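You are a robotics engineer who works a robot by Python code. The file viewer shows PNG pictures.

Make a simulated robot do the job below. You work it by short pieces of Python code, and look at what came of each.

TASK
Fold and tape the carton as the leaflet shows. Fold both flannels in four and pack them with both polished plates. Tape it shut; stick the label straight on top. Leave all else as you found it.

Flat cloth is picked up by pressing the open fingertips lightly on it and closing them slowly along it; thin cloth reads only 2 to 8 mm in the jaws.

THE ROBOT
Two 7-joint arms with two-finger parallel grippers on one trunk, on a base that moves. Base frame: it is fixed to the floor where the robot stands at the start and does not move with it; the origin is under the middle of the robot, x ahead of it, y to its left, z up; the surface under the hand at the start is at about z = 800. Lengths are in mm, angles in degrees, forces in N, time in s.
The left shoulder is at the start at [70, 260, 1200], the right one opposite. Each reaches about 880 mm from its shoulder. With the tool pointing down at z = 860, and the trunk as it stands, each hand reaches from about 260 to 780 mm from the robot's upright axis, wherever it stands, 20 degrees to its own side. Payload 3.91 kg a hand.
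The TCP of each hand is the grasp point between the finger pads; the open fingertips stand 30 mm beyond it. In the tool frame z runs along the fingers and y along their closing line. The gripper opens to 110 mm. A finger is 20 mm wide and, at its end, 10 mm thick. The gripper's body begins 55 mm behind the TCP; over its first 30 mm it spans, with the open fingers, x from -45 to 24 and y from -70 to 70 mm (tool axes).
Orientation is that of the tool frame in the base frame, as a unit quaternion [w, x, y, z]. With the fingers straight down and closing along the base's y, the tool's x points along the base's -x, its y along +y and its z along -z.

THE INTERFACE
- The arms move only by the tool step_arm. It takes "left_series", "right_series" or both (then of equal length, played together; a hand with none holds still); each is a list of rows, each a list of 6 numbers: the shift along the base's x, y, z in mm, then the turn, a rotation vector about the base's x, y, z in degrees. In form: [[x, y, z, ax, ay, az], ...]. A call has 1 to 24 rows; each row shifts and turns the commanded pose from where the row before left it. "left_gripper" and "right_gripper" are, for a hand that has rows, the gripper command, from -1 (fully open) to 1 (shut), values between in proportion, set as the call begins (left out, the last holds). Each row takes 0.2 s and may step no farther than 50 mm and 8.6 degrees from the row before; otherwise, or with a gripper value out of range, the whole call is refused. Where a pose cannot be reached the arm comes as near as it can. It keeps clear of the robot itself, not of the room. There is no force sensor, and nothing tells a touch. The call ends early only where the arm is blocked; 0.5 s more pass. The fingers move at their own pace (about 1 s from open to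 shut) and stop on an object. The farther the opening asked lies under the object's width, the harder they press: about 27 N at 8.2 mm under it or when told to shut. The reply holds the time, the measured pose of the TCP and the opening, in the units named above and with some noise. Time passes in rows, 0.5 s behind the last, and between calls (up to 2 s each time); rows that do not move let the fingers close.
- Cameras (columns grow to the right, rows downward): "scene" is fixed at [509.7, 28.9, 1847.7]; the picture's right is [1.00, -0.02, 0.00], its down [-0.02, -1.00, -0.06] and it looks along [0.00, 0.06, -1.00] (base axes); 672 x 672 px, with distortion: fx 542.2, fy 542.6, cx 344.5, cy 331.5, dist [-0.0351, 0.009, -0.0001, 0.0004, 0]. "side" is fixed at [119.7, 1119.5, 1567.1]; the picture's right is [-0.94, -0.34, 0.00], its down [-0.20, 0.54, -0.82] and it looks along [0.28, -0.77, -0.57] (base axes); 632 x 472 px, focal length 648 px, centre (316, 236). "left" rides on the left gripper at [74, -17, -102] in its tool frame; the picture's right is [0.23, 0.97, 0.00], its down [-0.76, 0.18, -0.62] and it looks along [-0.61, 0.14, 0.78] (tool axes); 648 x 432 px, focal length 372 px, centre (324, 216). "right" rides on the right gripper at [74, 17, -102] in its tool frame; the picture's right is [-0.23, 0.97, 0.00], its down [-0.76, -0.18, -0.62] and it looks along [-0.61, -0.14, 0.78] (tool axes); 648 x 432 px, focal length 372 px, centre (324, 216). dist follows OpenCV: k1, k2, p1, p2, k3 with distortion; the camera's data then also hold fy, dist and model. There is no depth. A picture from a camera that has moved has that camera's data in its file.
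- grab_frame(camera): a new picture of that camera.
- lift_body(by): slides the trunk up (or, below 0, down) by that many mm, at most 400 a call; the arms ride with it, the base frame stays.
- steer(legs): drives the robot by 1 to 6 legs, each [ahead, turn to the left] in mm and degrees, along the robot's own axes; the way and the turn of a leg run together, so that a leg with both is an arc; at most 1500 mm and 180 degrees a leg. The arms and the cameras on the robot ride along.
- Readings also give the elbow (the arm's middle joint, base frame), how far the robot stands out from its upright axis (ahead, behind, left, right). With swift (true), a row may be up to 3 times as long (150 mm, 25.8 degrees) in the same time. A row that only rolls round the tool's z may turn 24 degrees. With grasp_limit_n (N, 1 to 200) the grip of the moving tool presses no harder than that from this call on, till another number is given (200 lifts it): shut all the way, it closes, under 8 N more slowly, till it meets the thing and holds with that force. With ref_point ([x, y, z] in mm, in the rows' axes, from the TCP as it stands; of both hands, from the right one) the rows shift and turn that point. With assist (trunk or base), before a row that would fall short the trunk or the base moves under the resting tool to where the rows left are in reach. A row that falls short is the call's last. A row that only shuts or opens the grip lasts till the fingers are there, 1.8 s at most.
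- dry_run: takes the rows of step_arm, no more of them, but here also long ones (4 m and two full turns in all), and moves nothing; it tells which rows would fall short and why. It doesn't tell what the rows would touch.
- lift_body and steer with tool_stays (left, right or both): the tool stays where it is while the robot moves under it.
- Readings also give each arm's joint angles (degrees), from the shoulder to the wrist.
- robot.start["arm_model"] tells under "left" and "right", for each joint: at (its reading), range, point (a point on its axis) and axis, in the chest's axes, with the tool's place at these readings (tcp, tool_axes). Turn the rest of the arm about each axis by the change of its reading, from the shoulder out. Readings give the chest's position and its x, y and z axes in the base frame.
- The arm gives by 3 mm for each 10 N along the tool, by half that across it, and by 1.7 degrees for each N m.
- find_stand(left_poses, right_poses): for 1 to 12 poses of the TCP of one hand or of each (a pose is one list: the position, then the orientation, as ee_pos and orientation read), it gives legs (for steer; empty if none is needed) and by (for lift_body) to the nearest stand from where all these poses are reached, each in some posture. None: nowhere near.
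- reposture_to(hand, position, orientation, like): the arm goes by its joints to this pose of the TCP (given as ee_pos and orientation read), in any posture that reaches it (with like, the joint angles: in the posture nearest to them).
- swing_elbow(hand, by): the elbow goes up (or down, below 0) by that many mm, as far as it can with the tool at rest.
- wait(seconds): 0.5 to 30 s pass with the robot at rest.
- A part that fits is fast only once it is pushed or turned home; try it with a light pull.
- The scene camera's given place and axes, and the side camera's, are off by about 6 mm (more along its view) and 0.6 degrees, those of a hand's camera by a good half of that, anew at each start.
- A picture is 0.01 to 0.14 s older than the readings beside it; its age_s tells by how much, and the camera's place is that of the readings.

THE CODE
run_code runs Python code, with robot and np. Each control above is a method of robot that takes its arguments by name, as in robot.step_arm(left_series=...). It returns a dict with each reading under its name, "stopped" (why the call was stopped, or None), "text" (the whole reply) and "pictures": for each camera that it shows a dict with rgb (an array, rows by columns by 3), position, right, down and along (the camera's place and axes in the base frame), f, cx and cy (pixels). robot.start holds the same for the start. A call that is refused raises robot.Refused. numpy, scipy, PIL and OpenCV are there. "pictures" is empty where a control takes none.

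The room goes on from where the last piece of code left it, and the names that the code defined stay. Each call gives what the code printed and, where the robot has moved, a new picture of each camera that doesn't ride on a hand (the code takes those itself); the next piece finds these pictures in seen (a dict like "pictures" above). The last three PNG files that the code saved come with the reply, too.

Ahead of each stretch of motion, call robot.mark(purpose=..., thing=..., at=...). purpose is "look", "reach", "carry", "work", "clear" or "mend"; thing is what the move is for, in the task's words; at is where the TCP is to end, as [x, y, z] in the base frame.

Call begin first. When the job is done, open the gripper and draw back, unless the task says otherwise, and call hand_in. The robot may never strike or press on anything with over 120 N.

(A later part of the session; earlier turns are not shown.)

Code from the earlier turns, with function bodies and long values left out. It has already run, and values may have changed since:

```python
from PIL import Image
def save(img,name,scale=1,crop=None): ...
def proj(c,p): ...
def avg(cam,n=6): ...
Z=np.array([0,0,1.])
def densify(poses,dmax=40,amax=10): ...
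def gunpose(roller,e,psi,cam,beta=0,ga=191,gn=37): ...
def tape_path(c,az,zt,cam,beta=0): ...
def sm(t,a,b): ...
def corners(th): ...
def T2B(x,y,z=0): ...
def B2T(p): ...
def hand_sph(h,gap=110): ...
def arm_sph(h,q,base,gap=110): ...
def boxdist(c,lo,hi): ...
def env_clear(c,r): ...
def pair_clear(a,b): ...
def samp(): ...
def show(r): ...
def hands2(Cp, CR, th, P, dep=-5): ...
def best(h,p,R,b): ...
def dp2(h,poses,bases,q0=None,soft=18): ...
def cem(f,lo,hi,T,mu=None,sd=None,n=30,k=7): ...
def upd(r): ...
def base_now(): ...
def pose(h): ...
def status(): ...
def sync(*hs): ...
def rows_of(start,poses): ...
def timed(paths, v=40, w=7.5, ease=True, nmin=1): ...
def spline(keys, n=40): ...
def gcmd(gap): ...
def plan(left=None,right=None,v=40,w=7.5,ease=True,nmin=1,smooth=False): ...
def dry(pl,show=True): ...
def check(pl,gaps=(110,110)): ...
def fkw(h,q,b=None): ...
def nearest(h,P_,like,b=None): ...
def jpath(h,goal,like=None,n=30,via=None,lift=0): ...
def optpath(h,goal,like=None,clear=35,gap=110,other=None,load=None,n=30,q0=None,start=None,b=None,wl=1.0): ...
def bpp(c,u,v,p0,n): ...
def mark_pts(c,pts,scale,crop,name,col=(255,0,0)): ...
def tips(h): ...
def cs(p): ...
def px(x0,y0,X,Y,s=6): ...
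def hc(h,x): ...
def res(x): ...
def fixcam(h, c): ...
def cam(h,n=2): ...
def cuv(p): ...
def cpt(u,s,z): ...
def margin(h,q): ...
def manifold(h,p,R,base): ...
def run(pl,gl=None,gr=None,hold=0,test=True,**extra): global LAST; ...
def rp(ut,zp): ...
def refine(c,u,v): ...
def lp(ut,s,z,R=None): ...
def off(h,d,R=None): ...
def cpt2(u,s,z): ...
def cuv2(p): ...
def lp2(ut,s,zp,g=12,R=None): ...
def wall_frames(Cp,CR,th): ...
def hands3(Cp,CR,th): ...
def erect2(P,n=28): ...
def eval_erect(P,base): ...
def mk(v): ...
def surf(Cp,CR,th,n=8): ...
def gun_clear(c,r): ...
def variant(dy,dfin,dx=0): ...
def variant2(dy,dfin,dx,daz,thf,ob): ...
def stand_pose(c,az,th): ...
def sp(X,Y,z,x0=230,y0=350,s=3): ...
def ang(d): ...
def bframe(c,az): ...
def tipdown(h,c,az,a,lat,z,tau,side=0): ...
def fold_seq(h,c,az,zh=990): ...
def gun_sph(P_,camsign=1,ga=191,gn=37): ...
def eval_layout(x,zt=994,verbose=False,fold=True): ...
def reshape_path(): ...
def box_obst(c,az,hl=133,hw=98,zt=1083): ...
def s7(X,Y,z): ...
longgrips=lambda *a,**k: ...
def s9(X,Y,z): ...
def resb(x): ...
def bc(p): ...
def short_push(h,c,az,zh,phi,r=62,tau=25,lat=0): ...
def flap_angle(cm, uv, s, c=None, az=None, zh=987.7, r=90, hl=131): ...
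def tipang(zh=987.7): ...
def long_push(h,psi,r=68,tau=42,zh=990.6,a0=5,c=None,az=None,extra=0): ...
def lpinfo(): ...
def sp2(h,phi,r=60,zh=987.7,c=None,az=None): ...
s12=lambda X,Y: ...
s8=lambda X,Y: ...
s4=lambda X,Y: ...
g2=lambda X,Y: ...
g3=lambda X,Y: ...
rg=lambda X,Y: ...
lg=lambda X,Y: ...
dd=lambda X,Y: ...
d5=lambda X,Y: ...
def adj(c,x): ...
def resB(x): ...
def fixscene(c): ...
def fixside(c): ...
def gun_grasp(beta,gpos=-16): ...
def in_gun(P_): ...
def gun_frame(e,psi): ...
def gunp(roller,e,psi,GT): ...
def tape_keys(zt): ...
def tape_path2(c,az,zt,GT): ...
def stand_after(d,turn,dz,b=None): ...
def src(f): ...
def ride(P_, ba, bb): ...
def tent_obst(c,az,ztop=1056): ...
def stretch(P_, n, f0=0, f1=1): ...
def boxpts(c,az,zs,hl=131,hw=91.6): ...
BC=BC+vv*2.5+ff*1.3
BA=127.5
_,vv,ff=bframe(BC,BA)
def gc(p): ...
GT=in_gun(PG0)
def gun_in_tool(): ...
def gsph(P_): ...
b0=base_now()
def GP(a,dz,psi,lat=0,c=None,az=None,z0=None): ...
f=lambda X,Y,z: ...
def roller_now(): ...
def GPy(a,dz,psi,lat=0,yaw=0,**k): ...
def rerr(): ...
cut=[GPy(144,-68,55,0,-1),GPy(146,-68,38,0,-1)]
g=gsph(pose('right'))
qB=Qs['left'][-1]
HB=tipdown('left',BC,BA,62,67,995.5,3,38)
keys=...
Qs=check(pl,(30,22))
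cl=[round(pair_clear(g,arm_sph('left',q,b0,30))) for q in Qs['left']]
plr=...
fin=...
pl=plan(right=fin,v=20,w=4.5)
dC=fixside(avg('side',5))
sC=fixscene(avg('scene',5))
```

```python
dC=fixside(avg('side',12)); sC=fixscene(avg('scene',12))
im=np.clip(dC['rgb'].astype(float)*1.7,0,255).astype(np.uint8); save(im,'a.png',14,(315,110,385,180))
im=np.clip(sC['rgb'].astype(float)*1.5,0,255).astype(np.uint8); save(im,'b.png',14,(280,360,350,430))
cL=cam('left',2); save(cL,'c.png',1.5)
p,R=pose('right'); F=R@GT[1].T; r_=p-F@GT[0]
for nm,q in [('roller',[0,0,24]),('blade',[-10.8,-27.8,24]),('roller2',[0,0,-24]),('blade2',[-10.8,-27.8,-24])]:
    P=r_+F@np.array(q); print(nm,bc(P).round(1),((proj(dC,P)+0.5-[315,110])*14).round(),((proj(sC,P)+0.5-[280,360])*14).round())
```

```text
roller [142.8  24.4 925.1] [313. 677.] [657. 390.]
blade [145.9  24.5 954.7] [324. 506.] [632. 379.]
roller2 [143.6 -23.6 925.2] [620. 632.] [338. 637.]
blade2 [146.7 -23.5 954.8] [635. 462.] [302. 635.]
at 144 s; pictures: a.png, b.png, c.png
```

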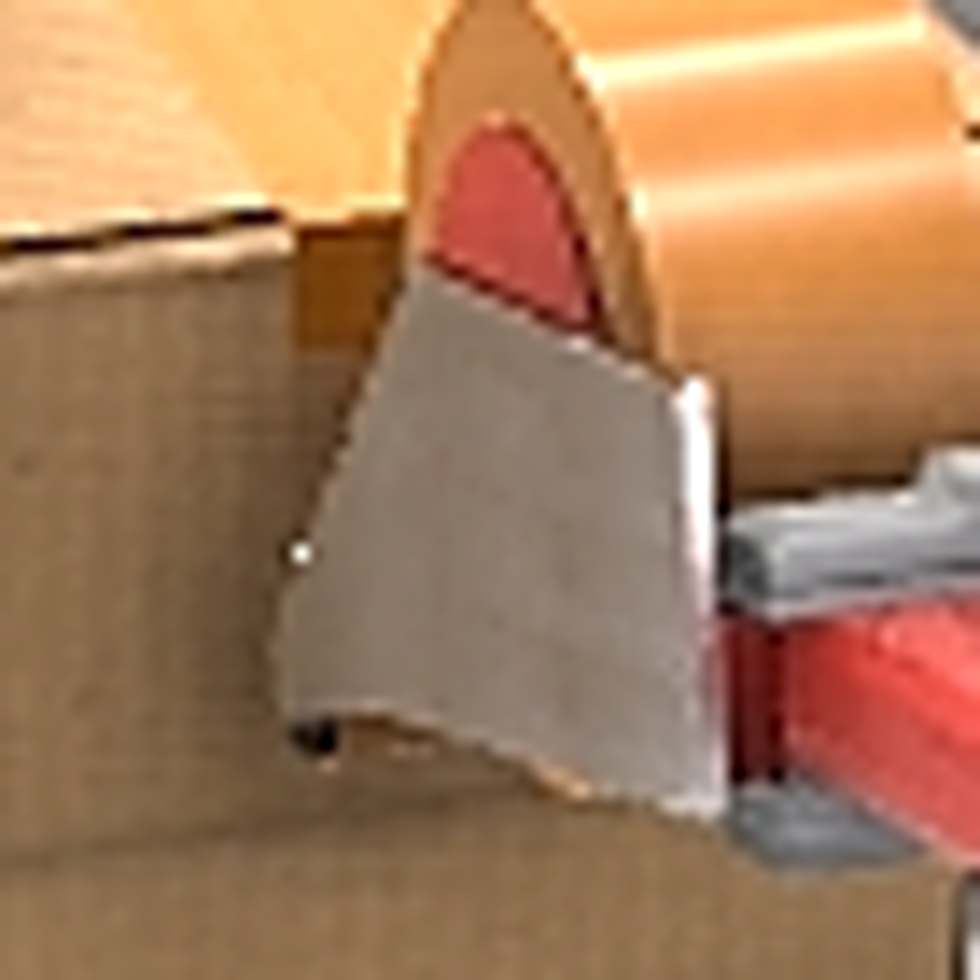

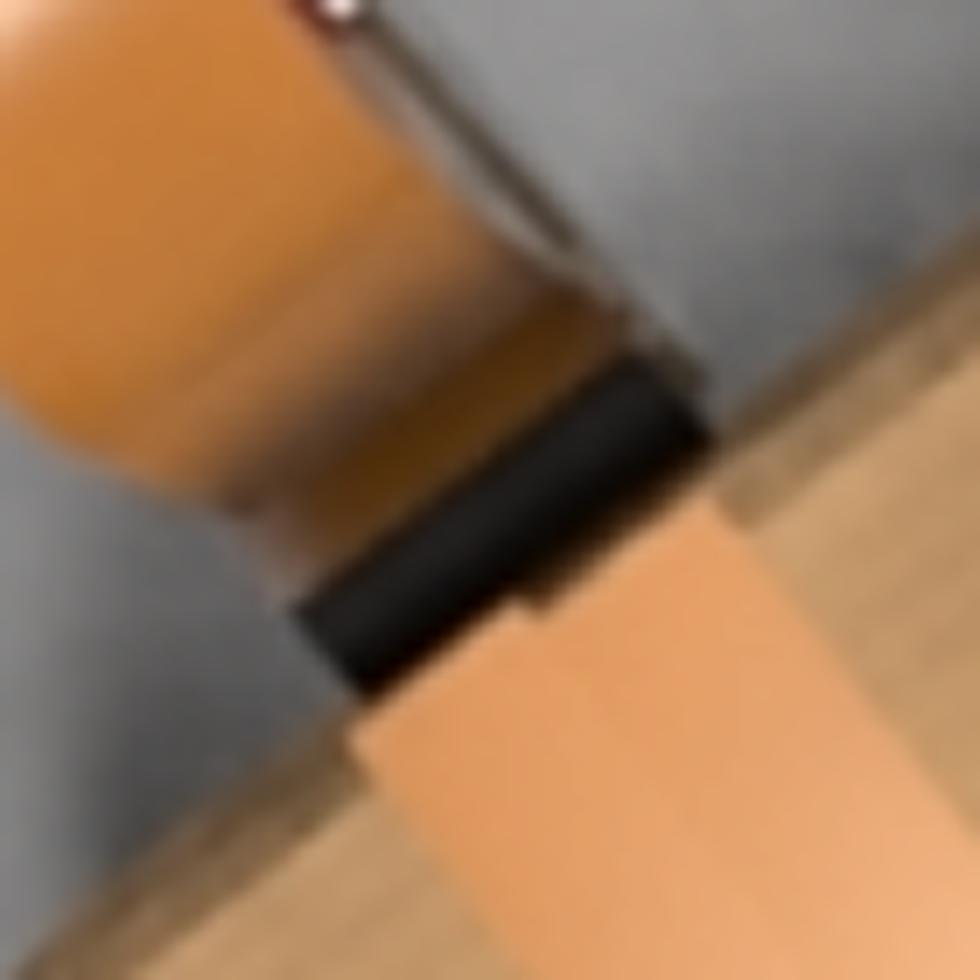

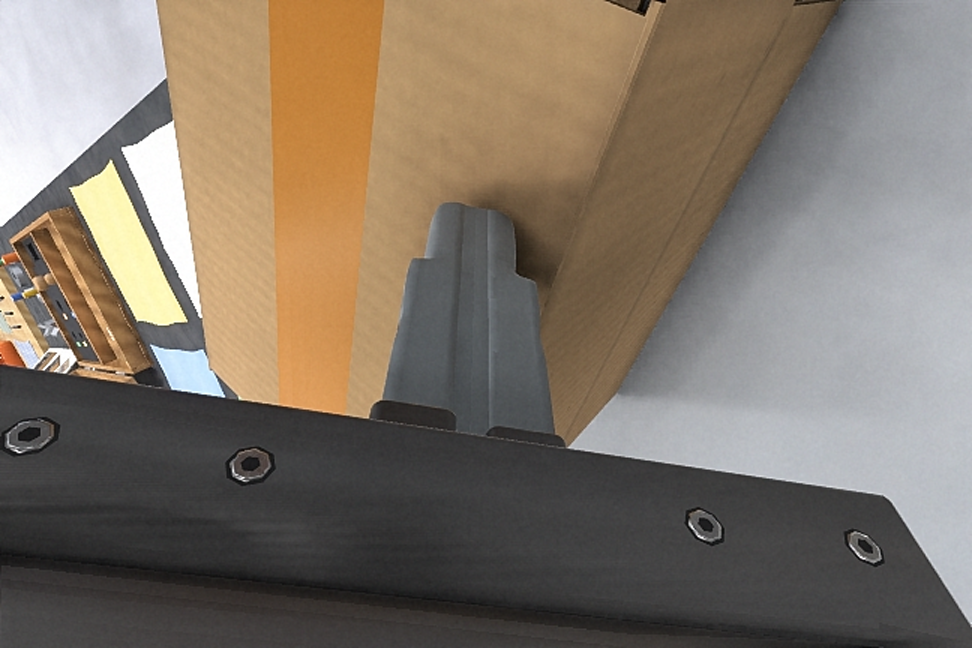

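```python
keys=[GPy(138.7,-66,75,0,-1)]
robot.mark(purpose='mend',thing='tape on the carton',at=[float(x) for x in GPy(138.7,-20,75,0,-1)[0]])
print(run(plan(right=keys,v=3),hold=0)); rerr()
dC=fixside(avg('side',8)); im1=np.clip(dC['rgb'].astype(float)*1.7,0,255).astype(np.uint8); save(im1,'a.png',10,(300,105,400,195))
```

```text
err {'right': ([-1.5, 2.5, -0.0], 0.6, 21.9)}
right joints allow a turn about the tool's z of: [30.0, -110.0]
True
roller [142.5   0.4 924.7] d(a,lat,z) [ 3.8  0.4 -1.8] rot(vv,ff,z) [0.1 0.6 0.1] gap 21.9
at 144 s; pictures: scene, side, a.png
```

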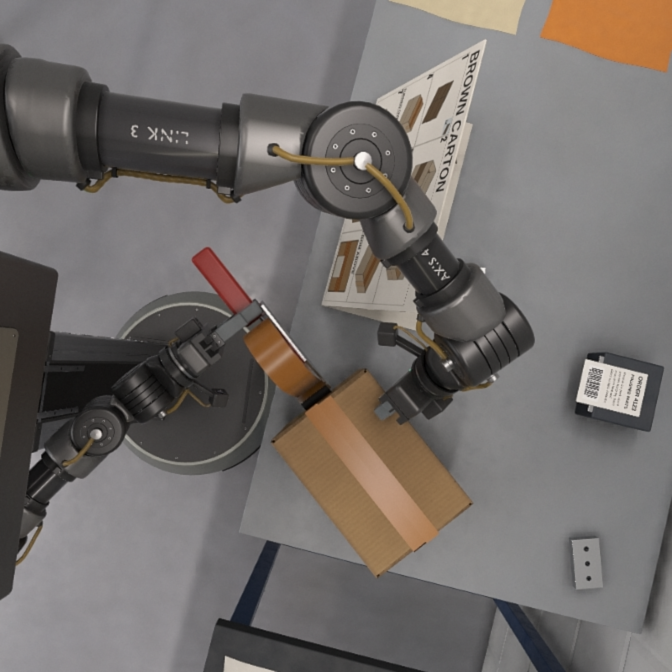

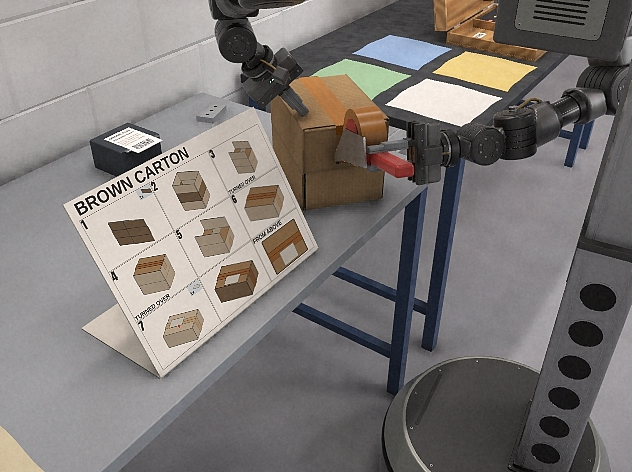

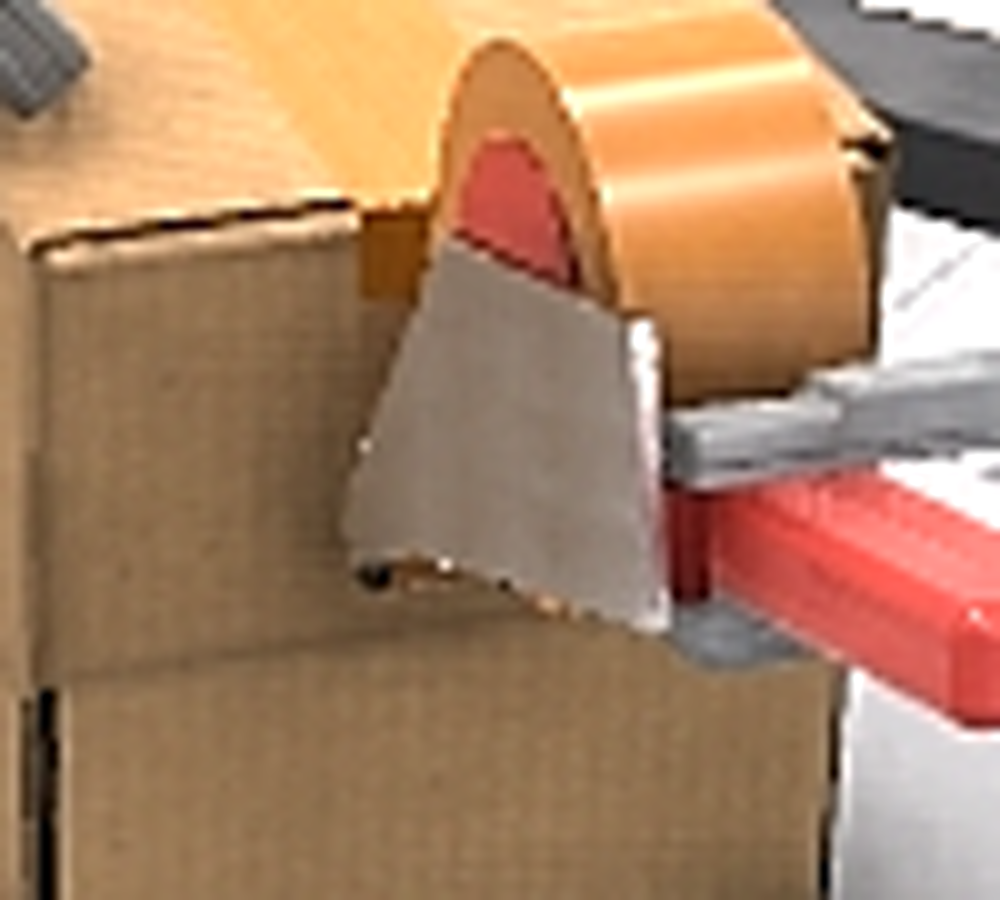

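```python
keys=[GPy(138.9,-45,80,0,-1),GPy(138.9,-20,82,0,-1)]
pl=plan(right=keys,v=9,w=3); dry(pl)
print(run(pl)); rerr()
dC=fixside(avg('side',8)); im1=np.clip(dC['rgb'].astype(float)*1.7,0,255).astype(np.uint8); save(im1,'a.png',10,(300,95,400,195))
```

```text
every row is in reach
err {'right': ([-0.5, 1.5, -0.8], 0.8, 21.9)}
right joints allow a turn about the tool's z of: [30.0, -100.0]
True
roller [141.3   0.9 969.3] d(a,lat,z) [ 2.4  0.9 -3.2] rot(vv,ff,z) [0.1 0.8 0.2] gap 21.9
at 146 s; pictures: scene, side, a.png
```

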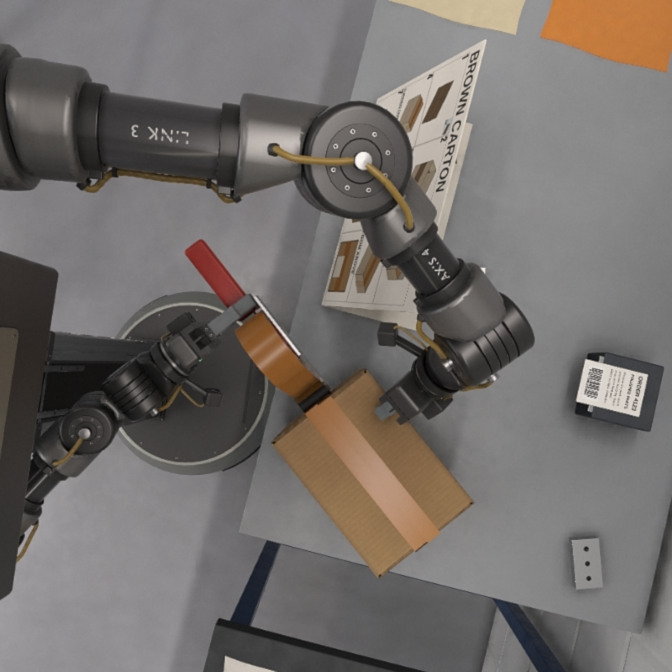

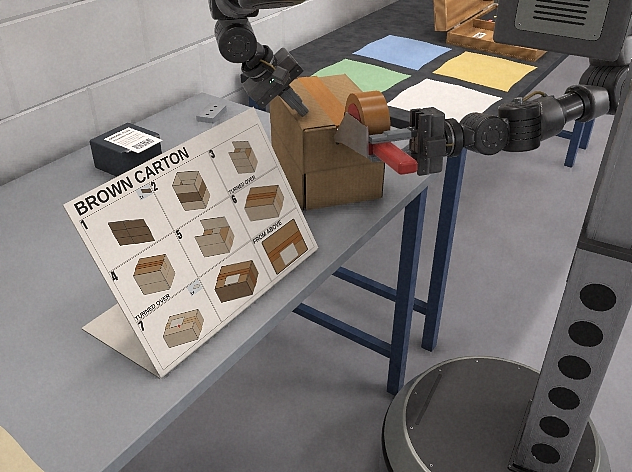

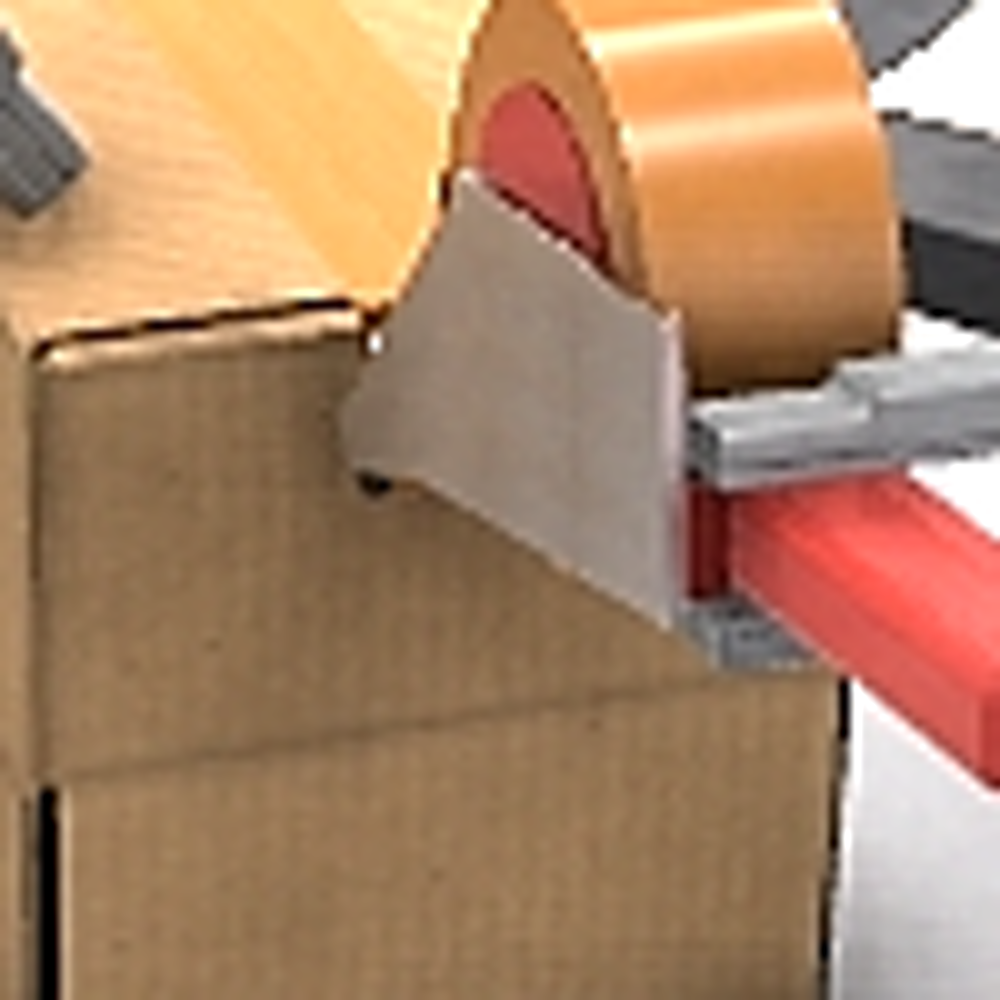

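```python
keys=[GPy(138.2,-35,84,0,-1),GPy(138.2,-64,84,0,-1)]
pl=plan(right=keys,v=7,w=3); dry(pl)
robot.mark(purpose='mend',thing='tape on the carton',at=[float(x) for x in keys[-1][0]])
print(run(pl)); rerr()
dC=fixside(avg('side',8)); im1=np.clip(dC['rgb'].astype(float)*1.7,0,255).astype(np.uint8); save(im1,'a.png',10,(300,95,400,195))
sC=fixscene(avg('scene',8)); im=np.clip(sC['rgb'].astype(float)*1.5,0,255).astype(np.uint8); save(im,'b.png',14,(280,360,350,430))
```

```text
every row is in reach
err {'right': ([-0.7, 2.2, 0.1], 0.7, 21.9)}
right joints allow a turn about the tool's z of: [20.0, -110.0]
True
roller [141.    1.4 926.7] d(a,lat,z) [ 2.8  1.4 -1.8] rot(vv,ff,z) [0.1 0.6 0.2] gap 21.9
at 148 s; pictures: scene, side, a.png, b.png
```

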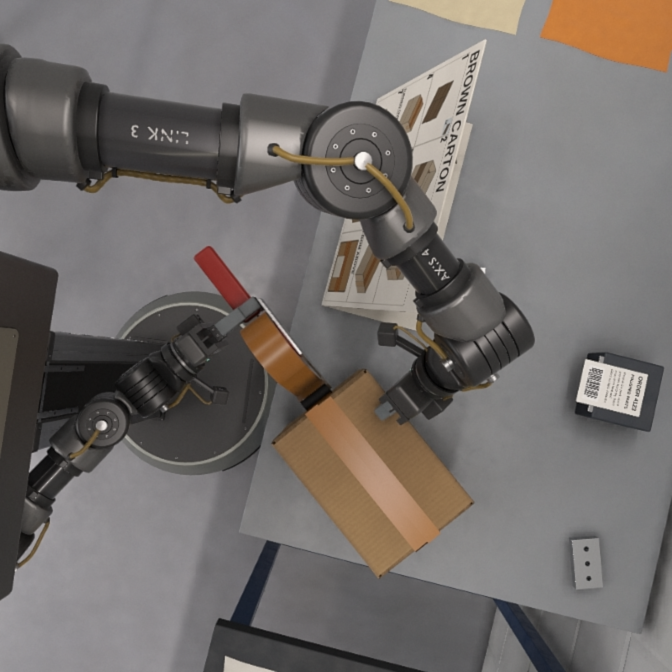

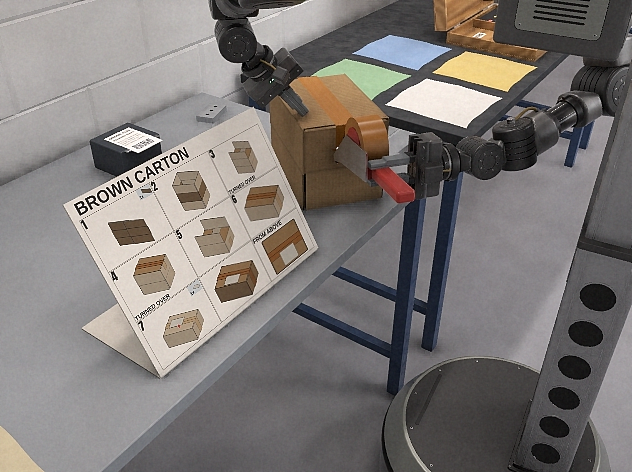

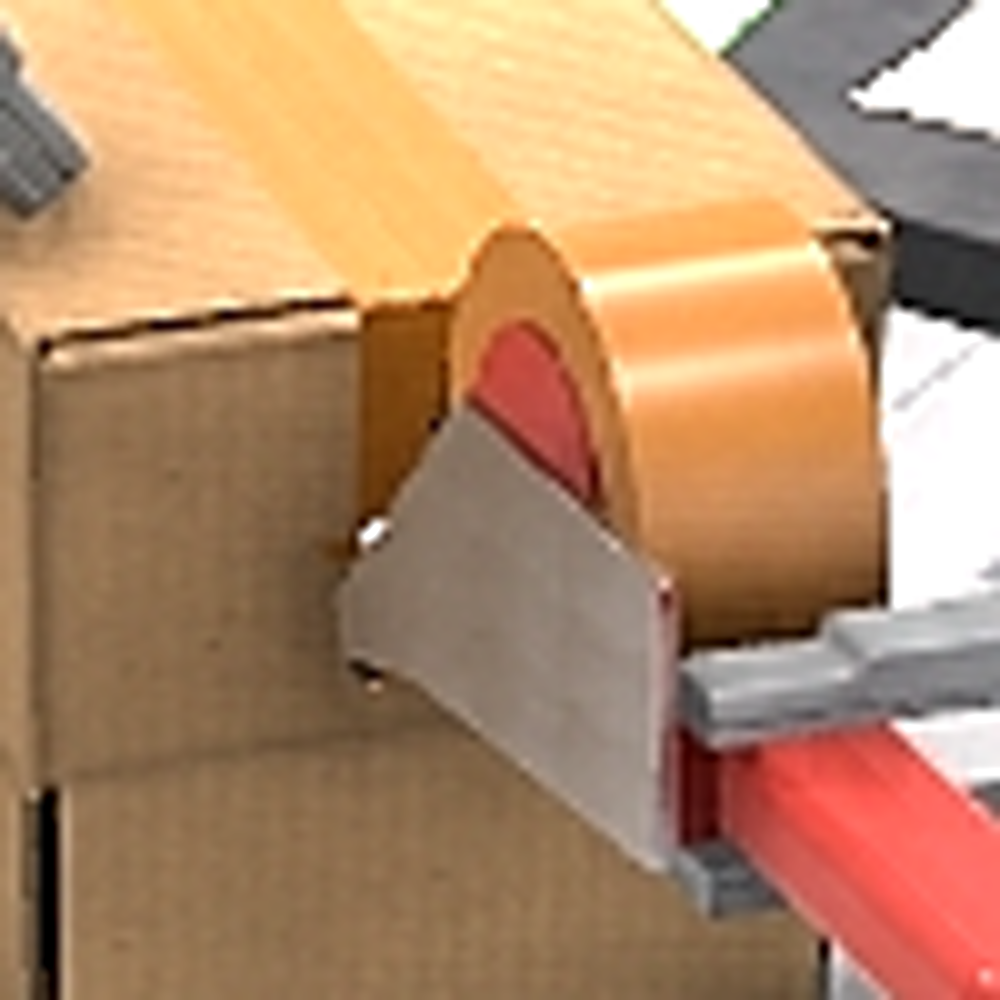

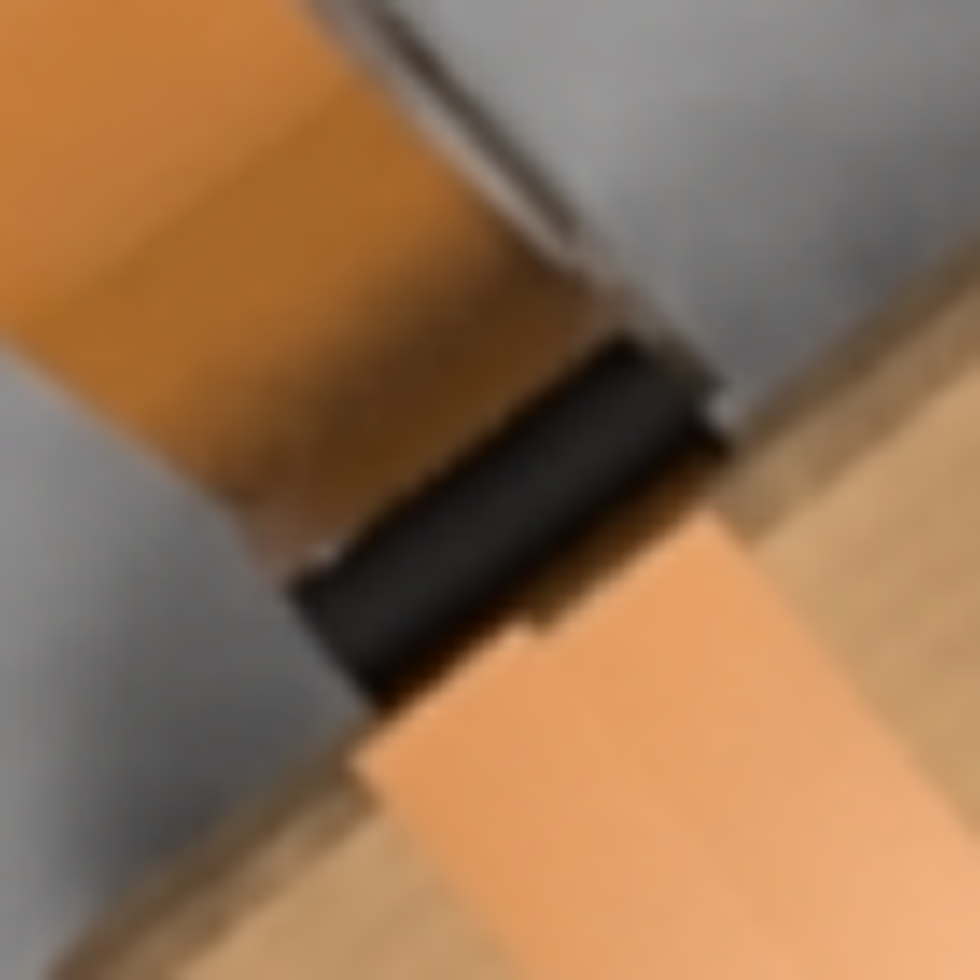

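```python
dC=fixside(avg('side',20)); im1=np.clip(dC['rgb'].astype(float)*2.0,0,255).astype(np.uint8)
Image.fromarray(im1[135:170,322:357]).resize((875,875),Image.NEAREST).save('a.png')
cL=cam('left',2); save(cL,'c.png',1.5)
cR=cam('right',2); save(cR,'b.png',1.2)
```

```text
at 148 s; pictures: a.png, c.png, b.png
```

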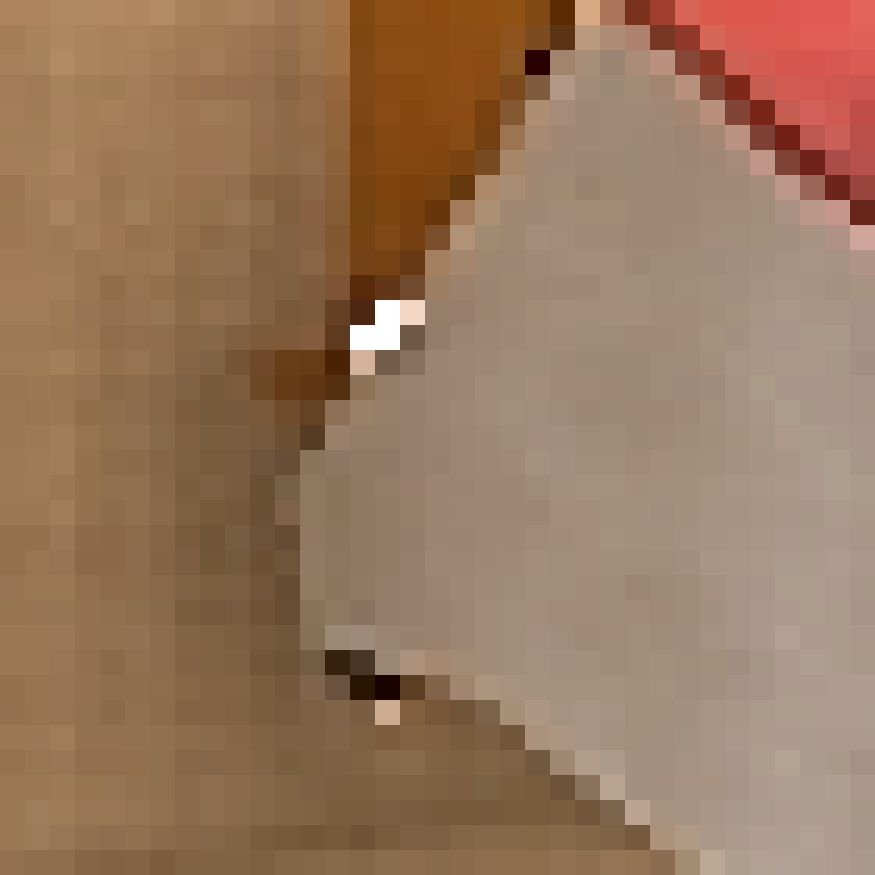

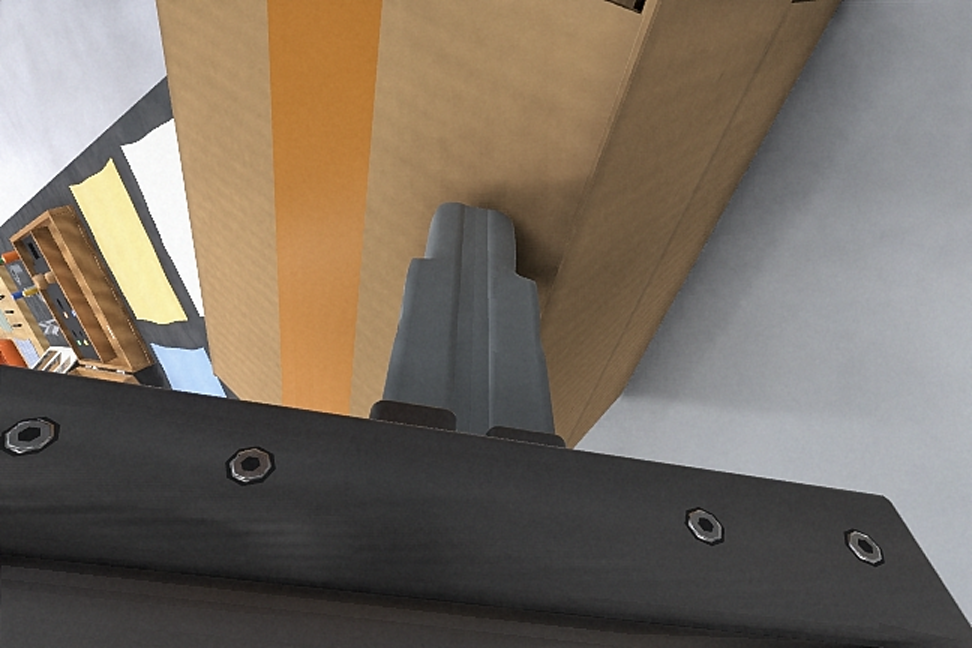

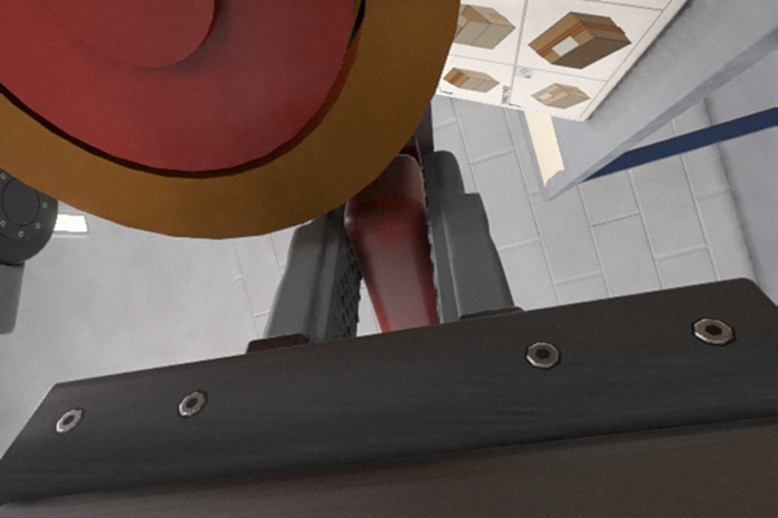

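```python
keys=[GPy(139.5,-64,65,0,-1),GPy(141,-64,44,0,-1)]
pl=plan(right=keys,v=25,w=6)
robot.mark(purpose='work',thing='tape (cut it)',at=[float(x) for x in keys[-1][0]])
print(run(pl)); rerr(); status()
dC=fixside(avg('side',10)); im1=np.clip(dC['rgb'].astype(float)*1.7,0,255).astype(np.uint8); save(im1,'a.png',10,(300,85,400,185))
sC=fixscene(avg('scene',8)); im=np.clip(sC['rgb'].astype(float)*1.5,0,255).astype(np.uint8); save(im,'b.png',8,(250,330,360,440))
```

```text
err {'right': ([-0.6, 0.5, -0.0], 0.1, 21.9)}
right joints allow a turn about the tool's z of: [50.0, -120.0]
True
roller [141.7  -0.5 928.5] d(a,lat,z) [ 0.7 -0.5 -0. ] rot(vv,ff,z) [ 0.1 -0.  -0.1] gap 21.9
left [ 578.4  -31.6 1022.3] z [-0.46, -0.42, -0.78] x [-0.63, 0.77, -0.04] gap 0.0 q [78, 10, -107, 57, -61, 38, 97]
right [ 395.7   52.4 1083.5] z [0.81, 0.59, 0.0] x [0.41, -0.56, -0.72] gap 21.9 q [-19, -3, -43, 111, -3, -10, -59]
base [45.1, -19.0, -7.8, 1426.9] t 150.6
at 151 s; pictures: scene, side, a.png, b.png
```

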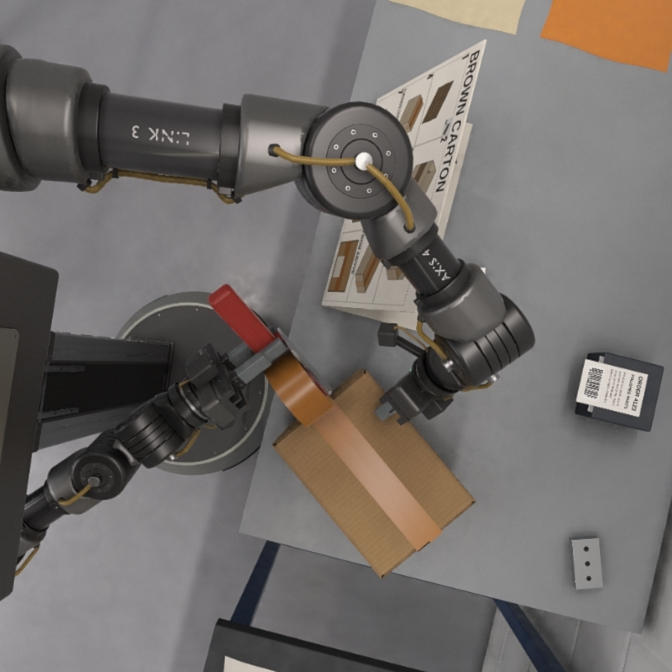

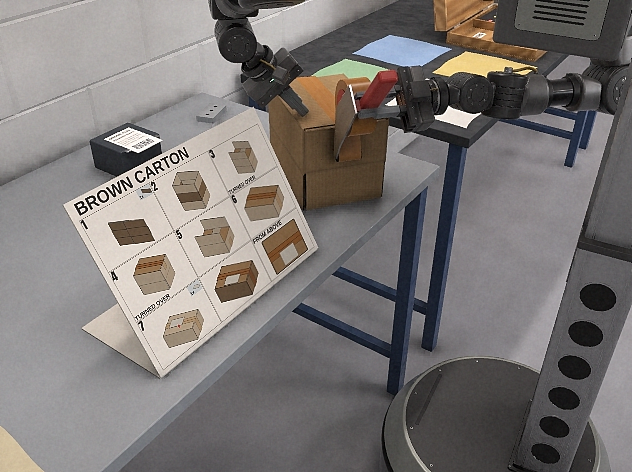

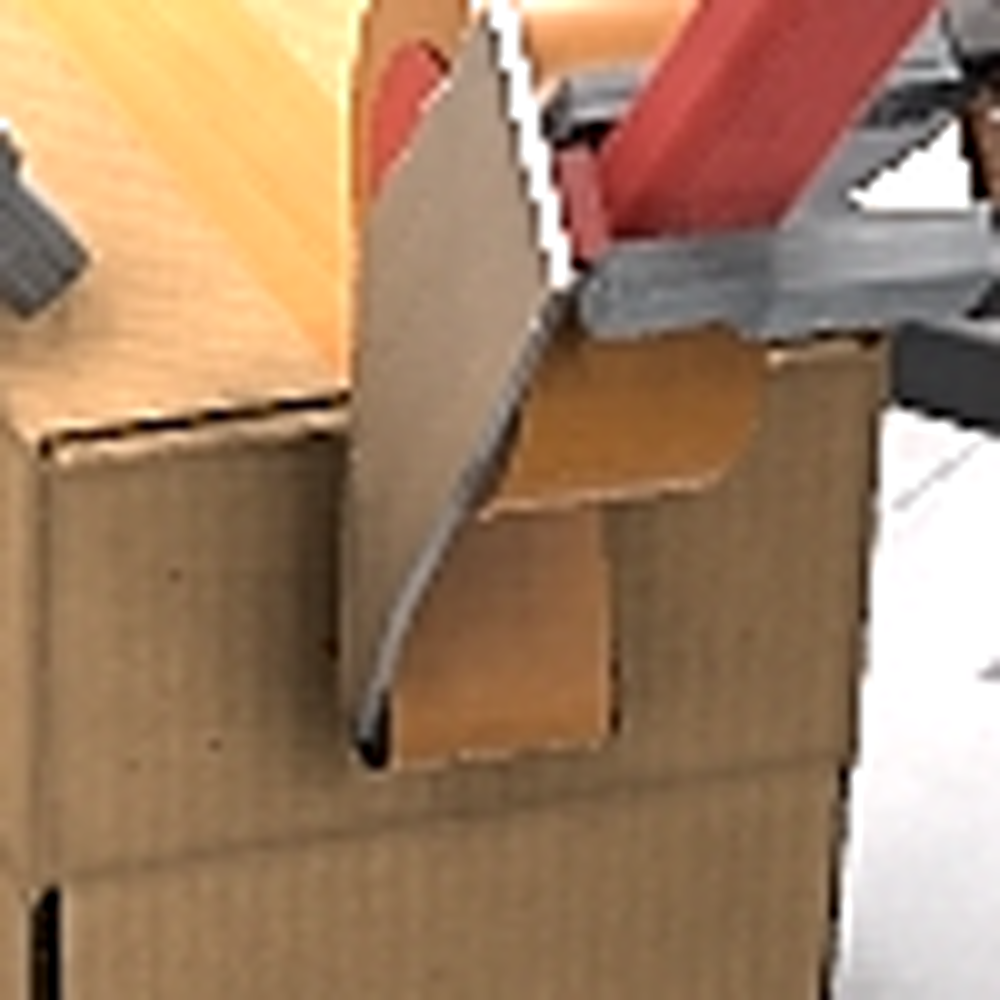

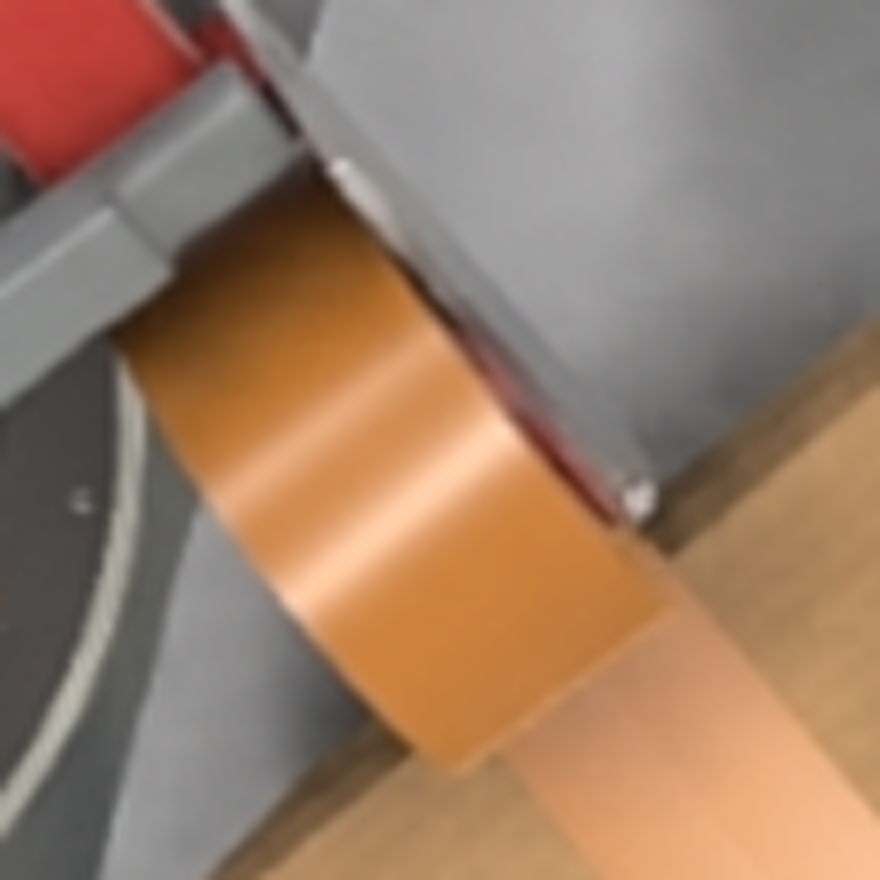

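```python
keys=[GPy(147,-67,36,0,-1),GPy(175,-70,36,0,-1)]
pl=plan(right=keys,v=10,w=4)
robot.mark(purpose='work',thing='tape (cut it)',at=[float(x) for x in keys[-1][0]])
print(run(pl)); rerr(); status()
dC=fixside(avg('side',10)); im1=np.clip(dC['rgb'].astype(float)*1.7,0,255).astype(np.uint8); save(im1,'a.png',10,(300,85,400,185))
sC=fixscene(avg('scene',8)); im=np.clip(sC['rgb'].astype(float)*1.5,0,255).astype(np.uint8); save(im,'b.png',8,(250,330,360,440))
```

```text
err {'right': ([-0.9, 0.7, 0.2], 0.2, 21.9)}
right joints allow a turn about the tool's z of: [30.0, -130.0]
True
roller [176.3  -0.8 922.6] d(a,lat,z) [ 1.3 -0.8  0.1] rot(vv,ff,z) [ 0.1  0.1 -0.1] gap 21.9
left [ 578.4  -31.6 1022.4] z [-0.46, -0.41, -0.78] x [-0.63, 0.78, -0.04] gap 0.0 q [78, 10, -107, 57, -61, 38, 97]
right [ 388.1   61.4 1090. ] z [0.81, 0.59, -0.0] x [0.34, -0.47, -0.81] gap 21.9 q [-21, -5, -44, 112, -3, -11, -53]
base [45.0, -18.9, -7.8, 1426.9] t 152.2
at 152 s; pictures: scene, side, a.png, b.png
```

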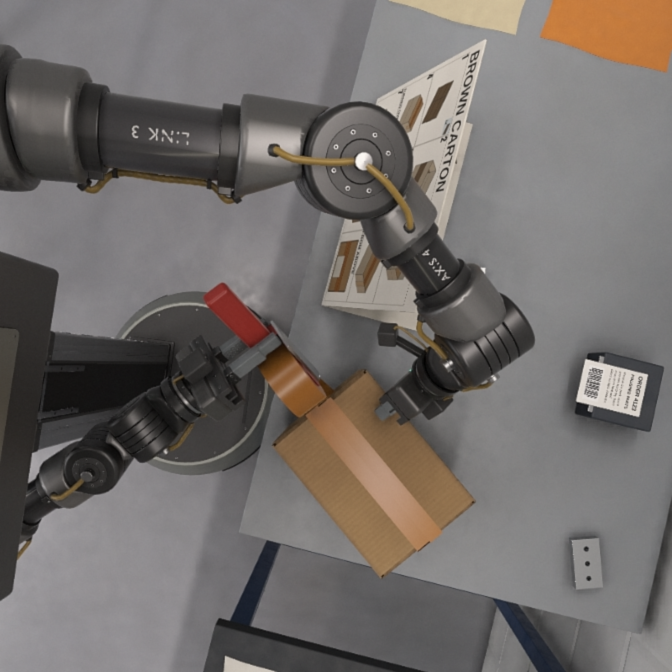

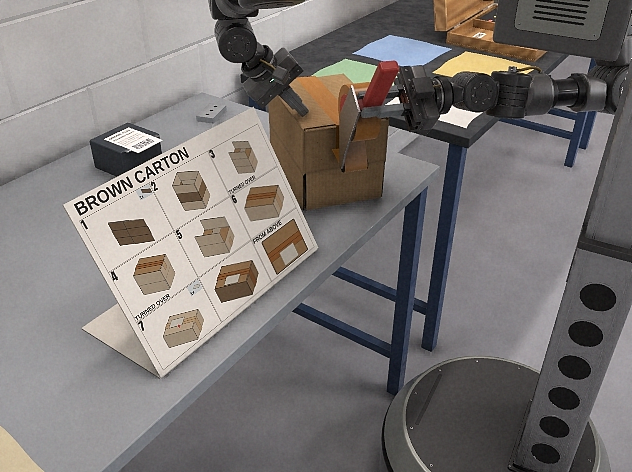

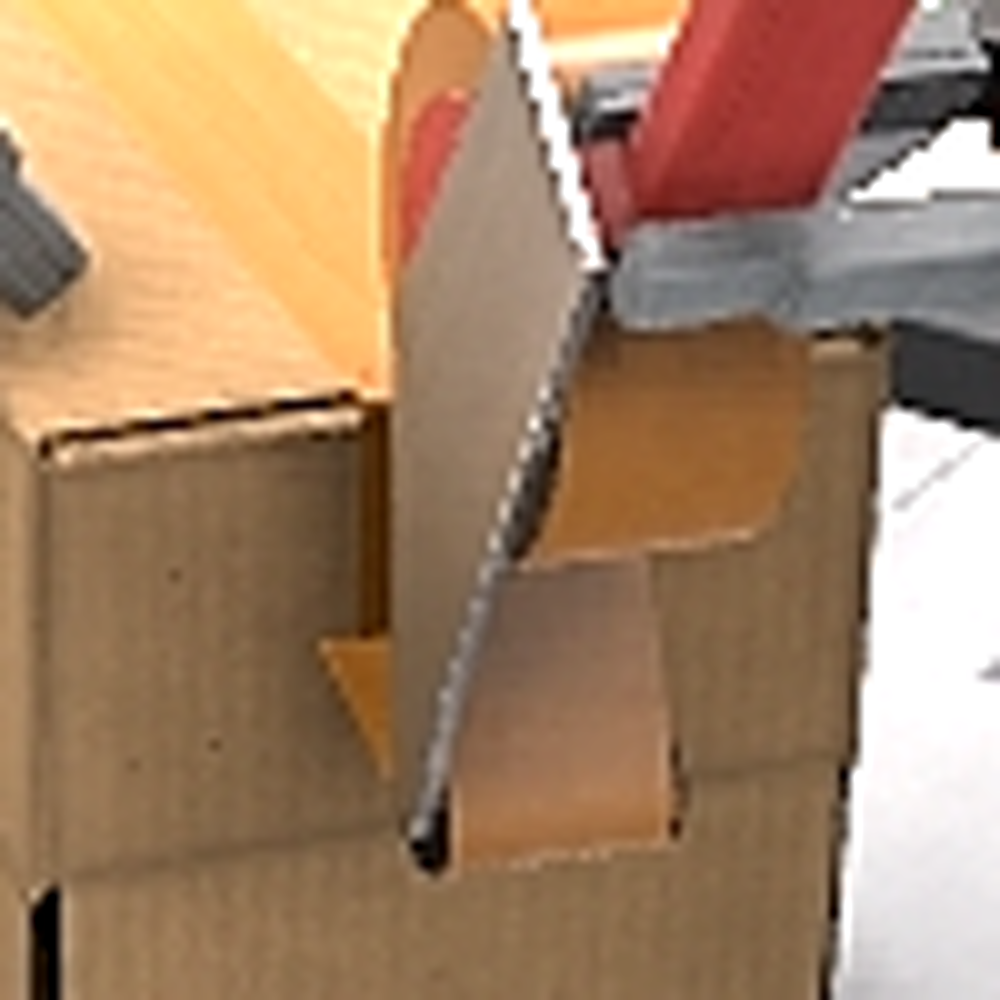

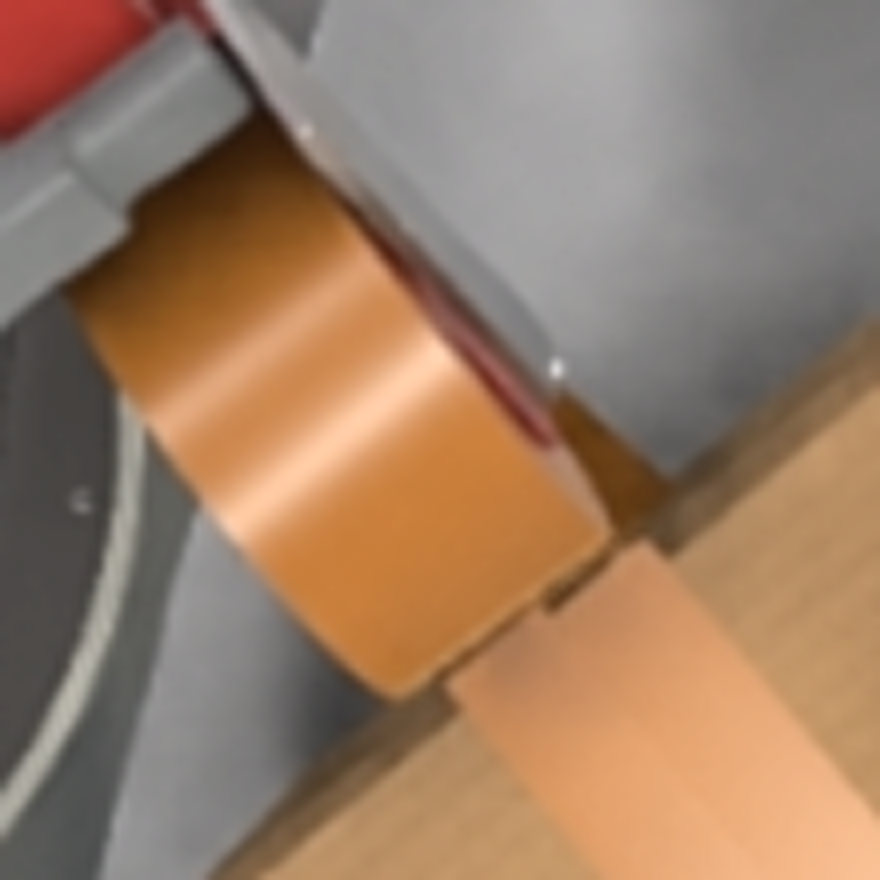

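```python
keys=[GPy(168,-85,40,0,-1),GPy(158,-104,46,0,-1)]
pl=plan(right=keys,v=12,w=4)
robot.mark(purpose='work',thing='tape (cut it)',at=[float(x) for x in keys[-1][0]])
print(run(pl)); rerr(); status()
dC=fixside(avg('side',10)); im1=np.clip(dC['rgb'].astype(float)*1.7,0,255).astype(np.uint8); save(im1,'a.png',10,(300,95,400,195))
sC=fixscene(avg('scene',8)); im=np.clip(sC['rgb'].astype(float)*1.5,0,255).astype(np.uint8); save(im,'b.png',8,(250,330,360,440))
```

```text
err {'right': ([-0.6, 0.6, -0.1], 0.3, 21.9)}
right joints allow a turn about the tool's z of: [30.0, -130.0]
True
roller [159.1  -0.9 888.2] d(a,lat,z) [ 1.1 -0.9 -0.3] rot(vv,ff,z) [ 0.3  0.1 -0. ] gap 21.9
left [ 578.4  -31.6 1022.4] z [-0.46, -0.42, -0.78] x [-0.63, 0.77, -0.04] gap 0.0 q [78, 10, -107, 57, -61, 38, 97]
right [ 382.1   70.2 1039.9] z [0.81, 0.59, -0.0] x [0.42, -0.58, -0.7] gap 21.9 q [-20, -4, -45, 103, -2, -1, -62]
base [45.0, -19.0, -7.8, 1426.9] t 153.7
at 154 s; pictures: scene, side, a.png, b.png
```

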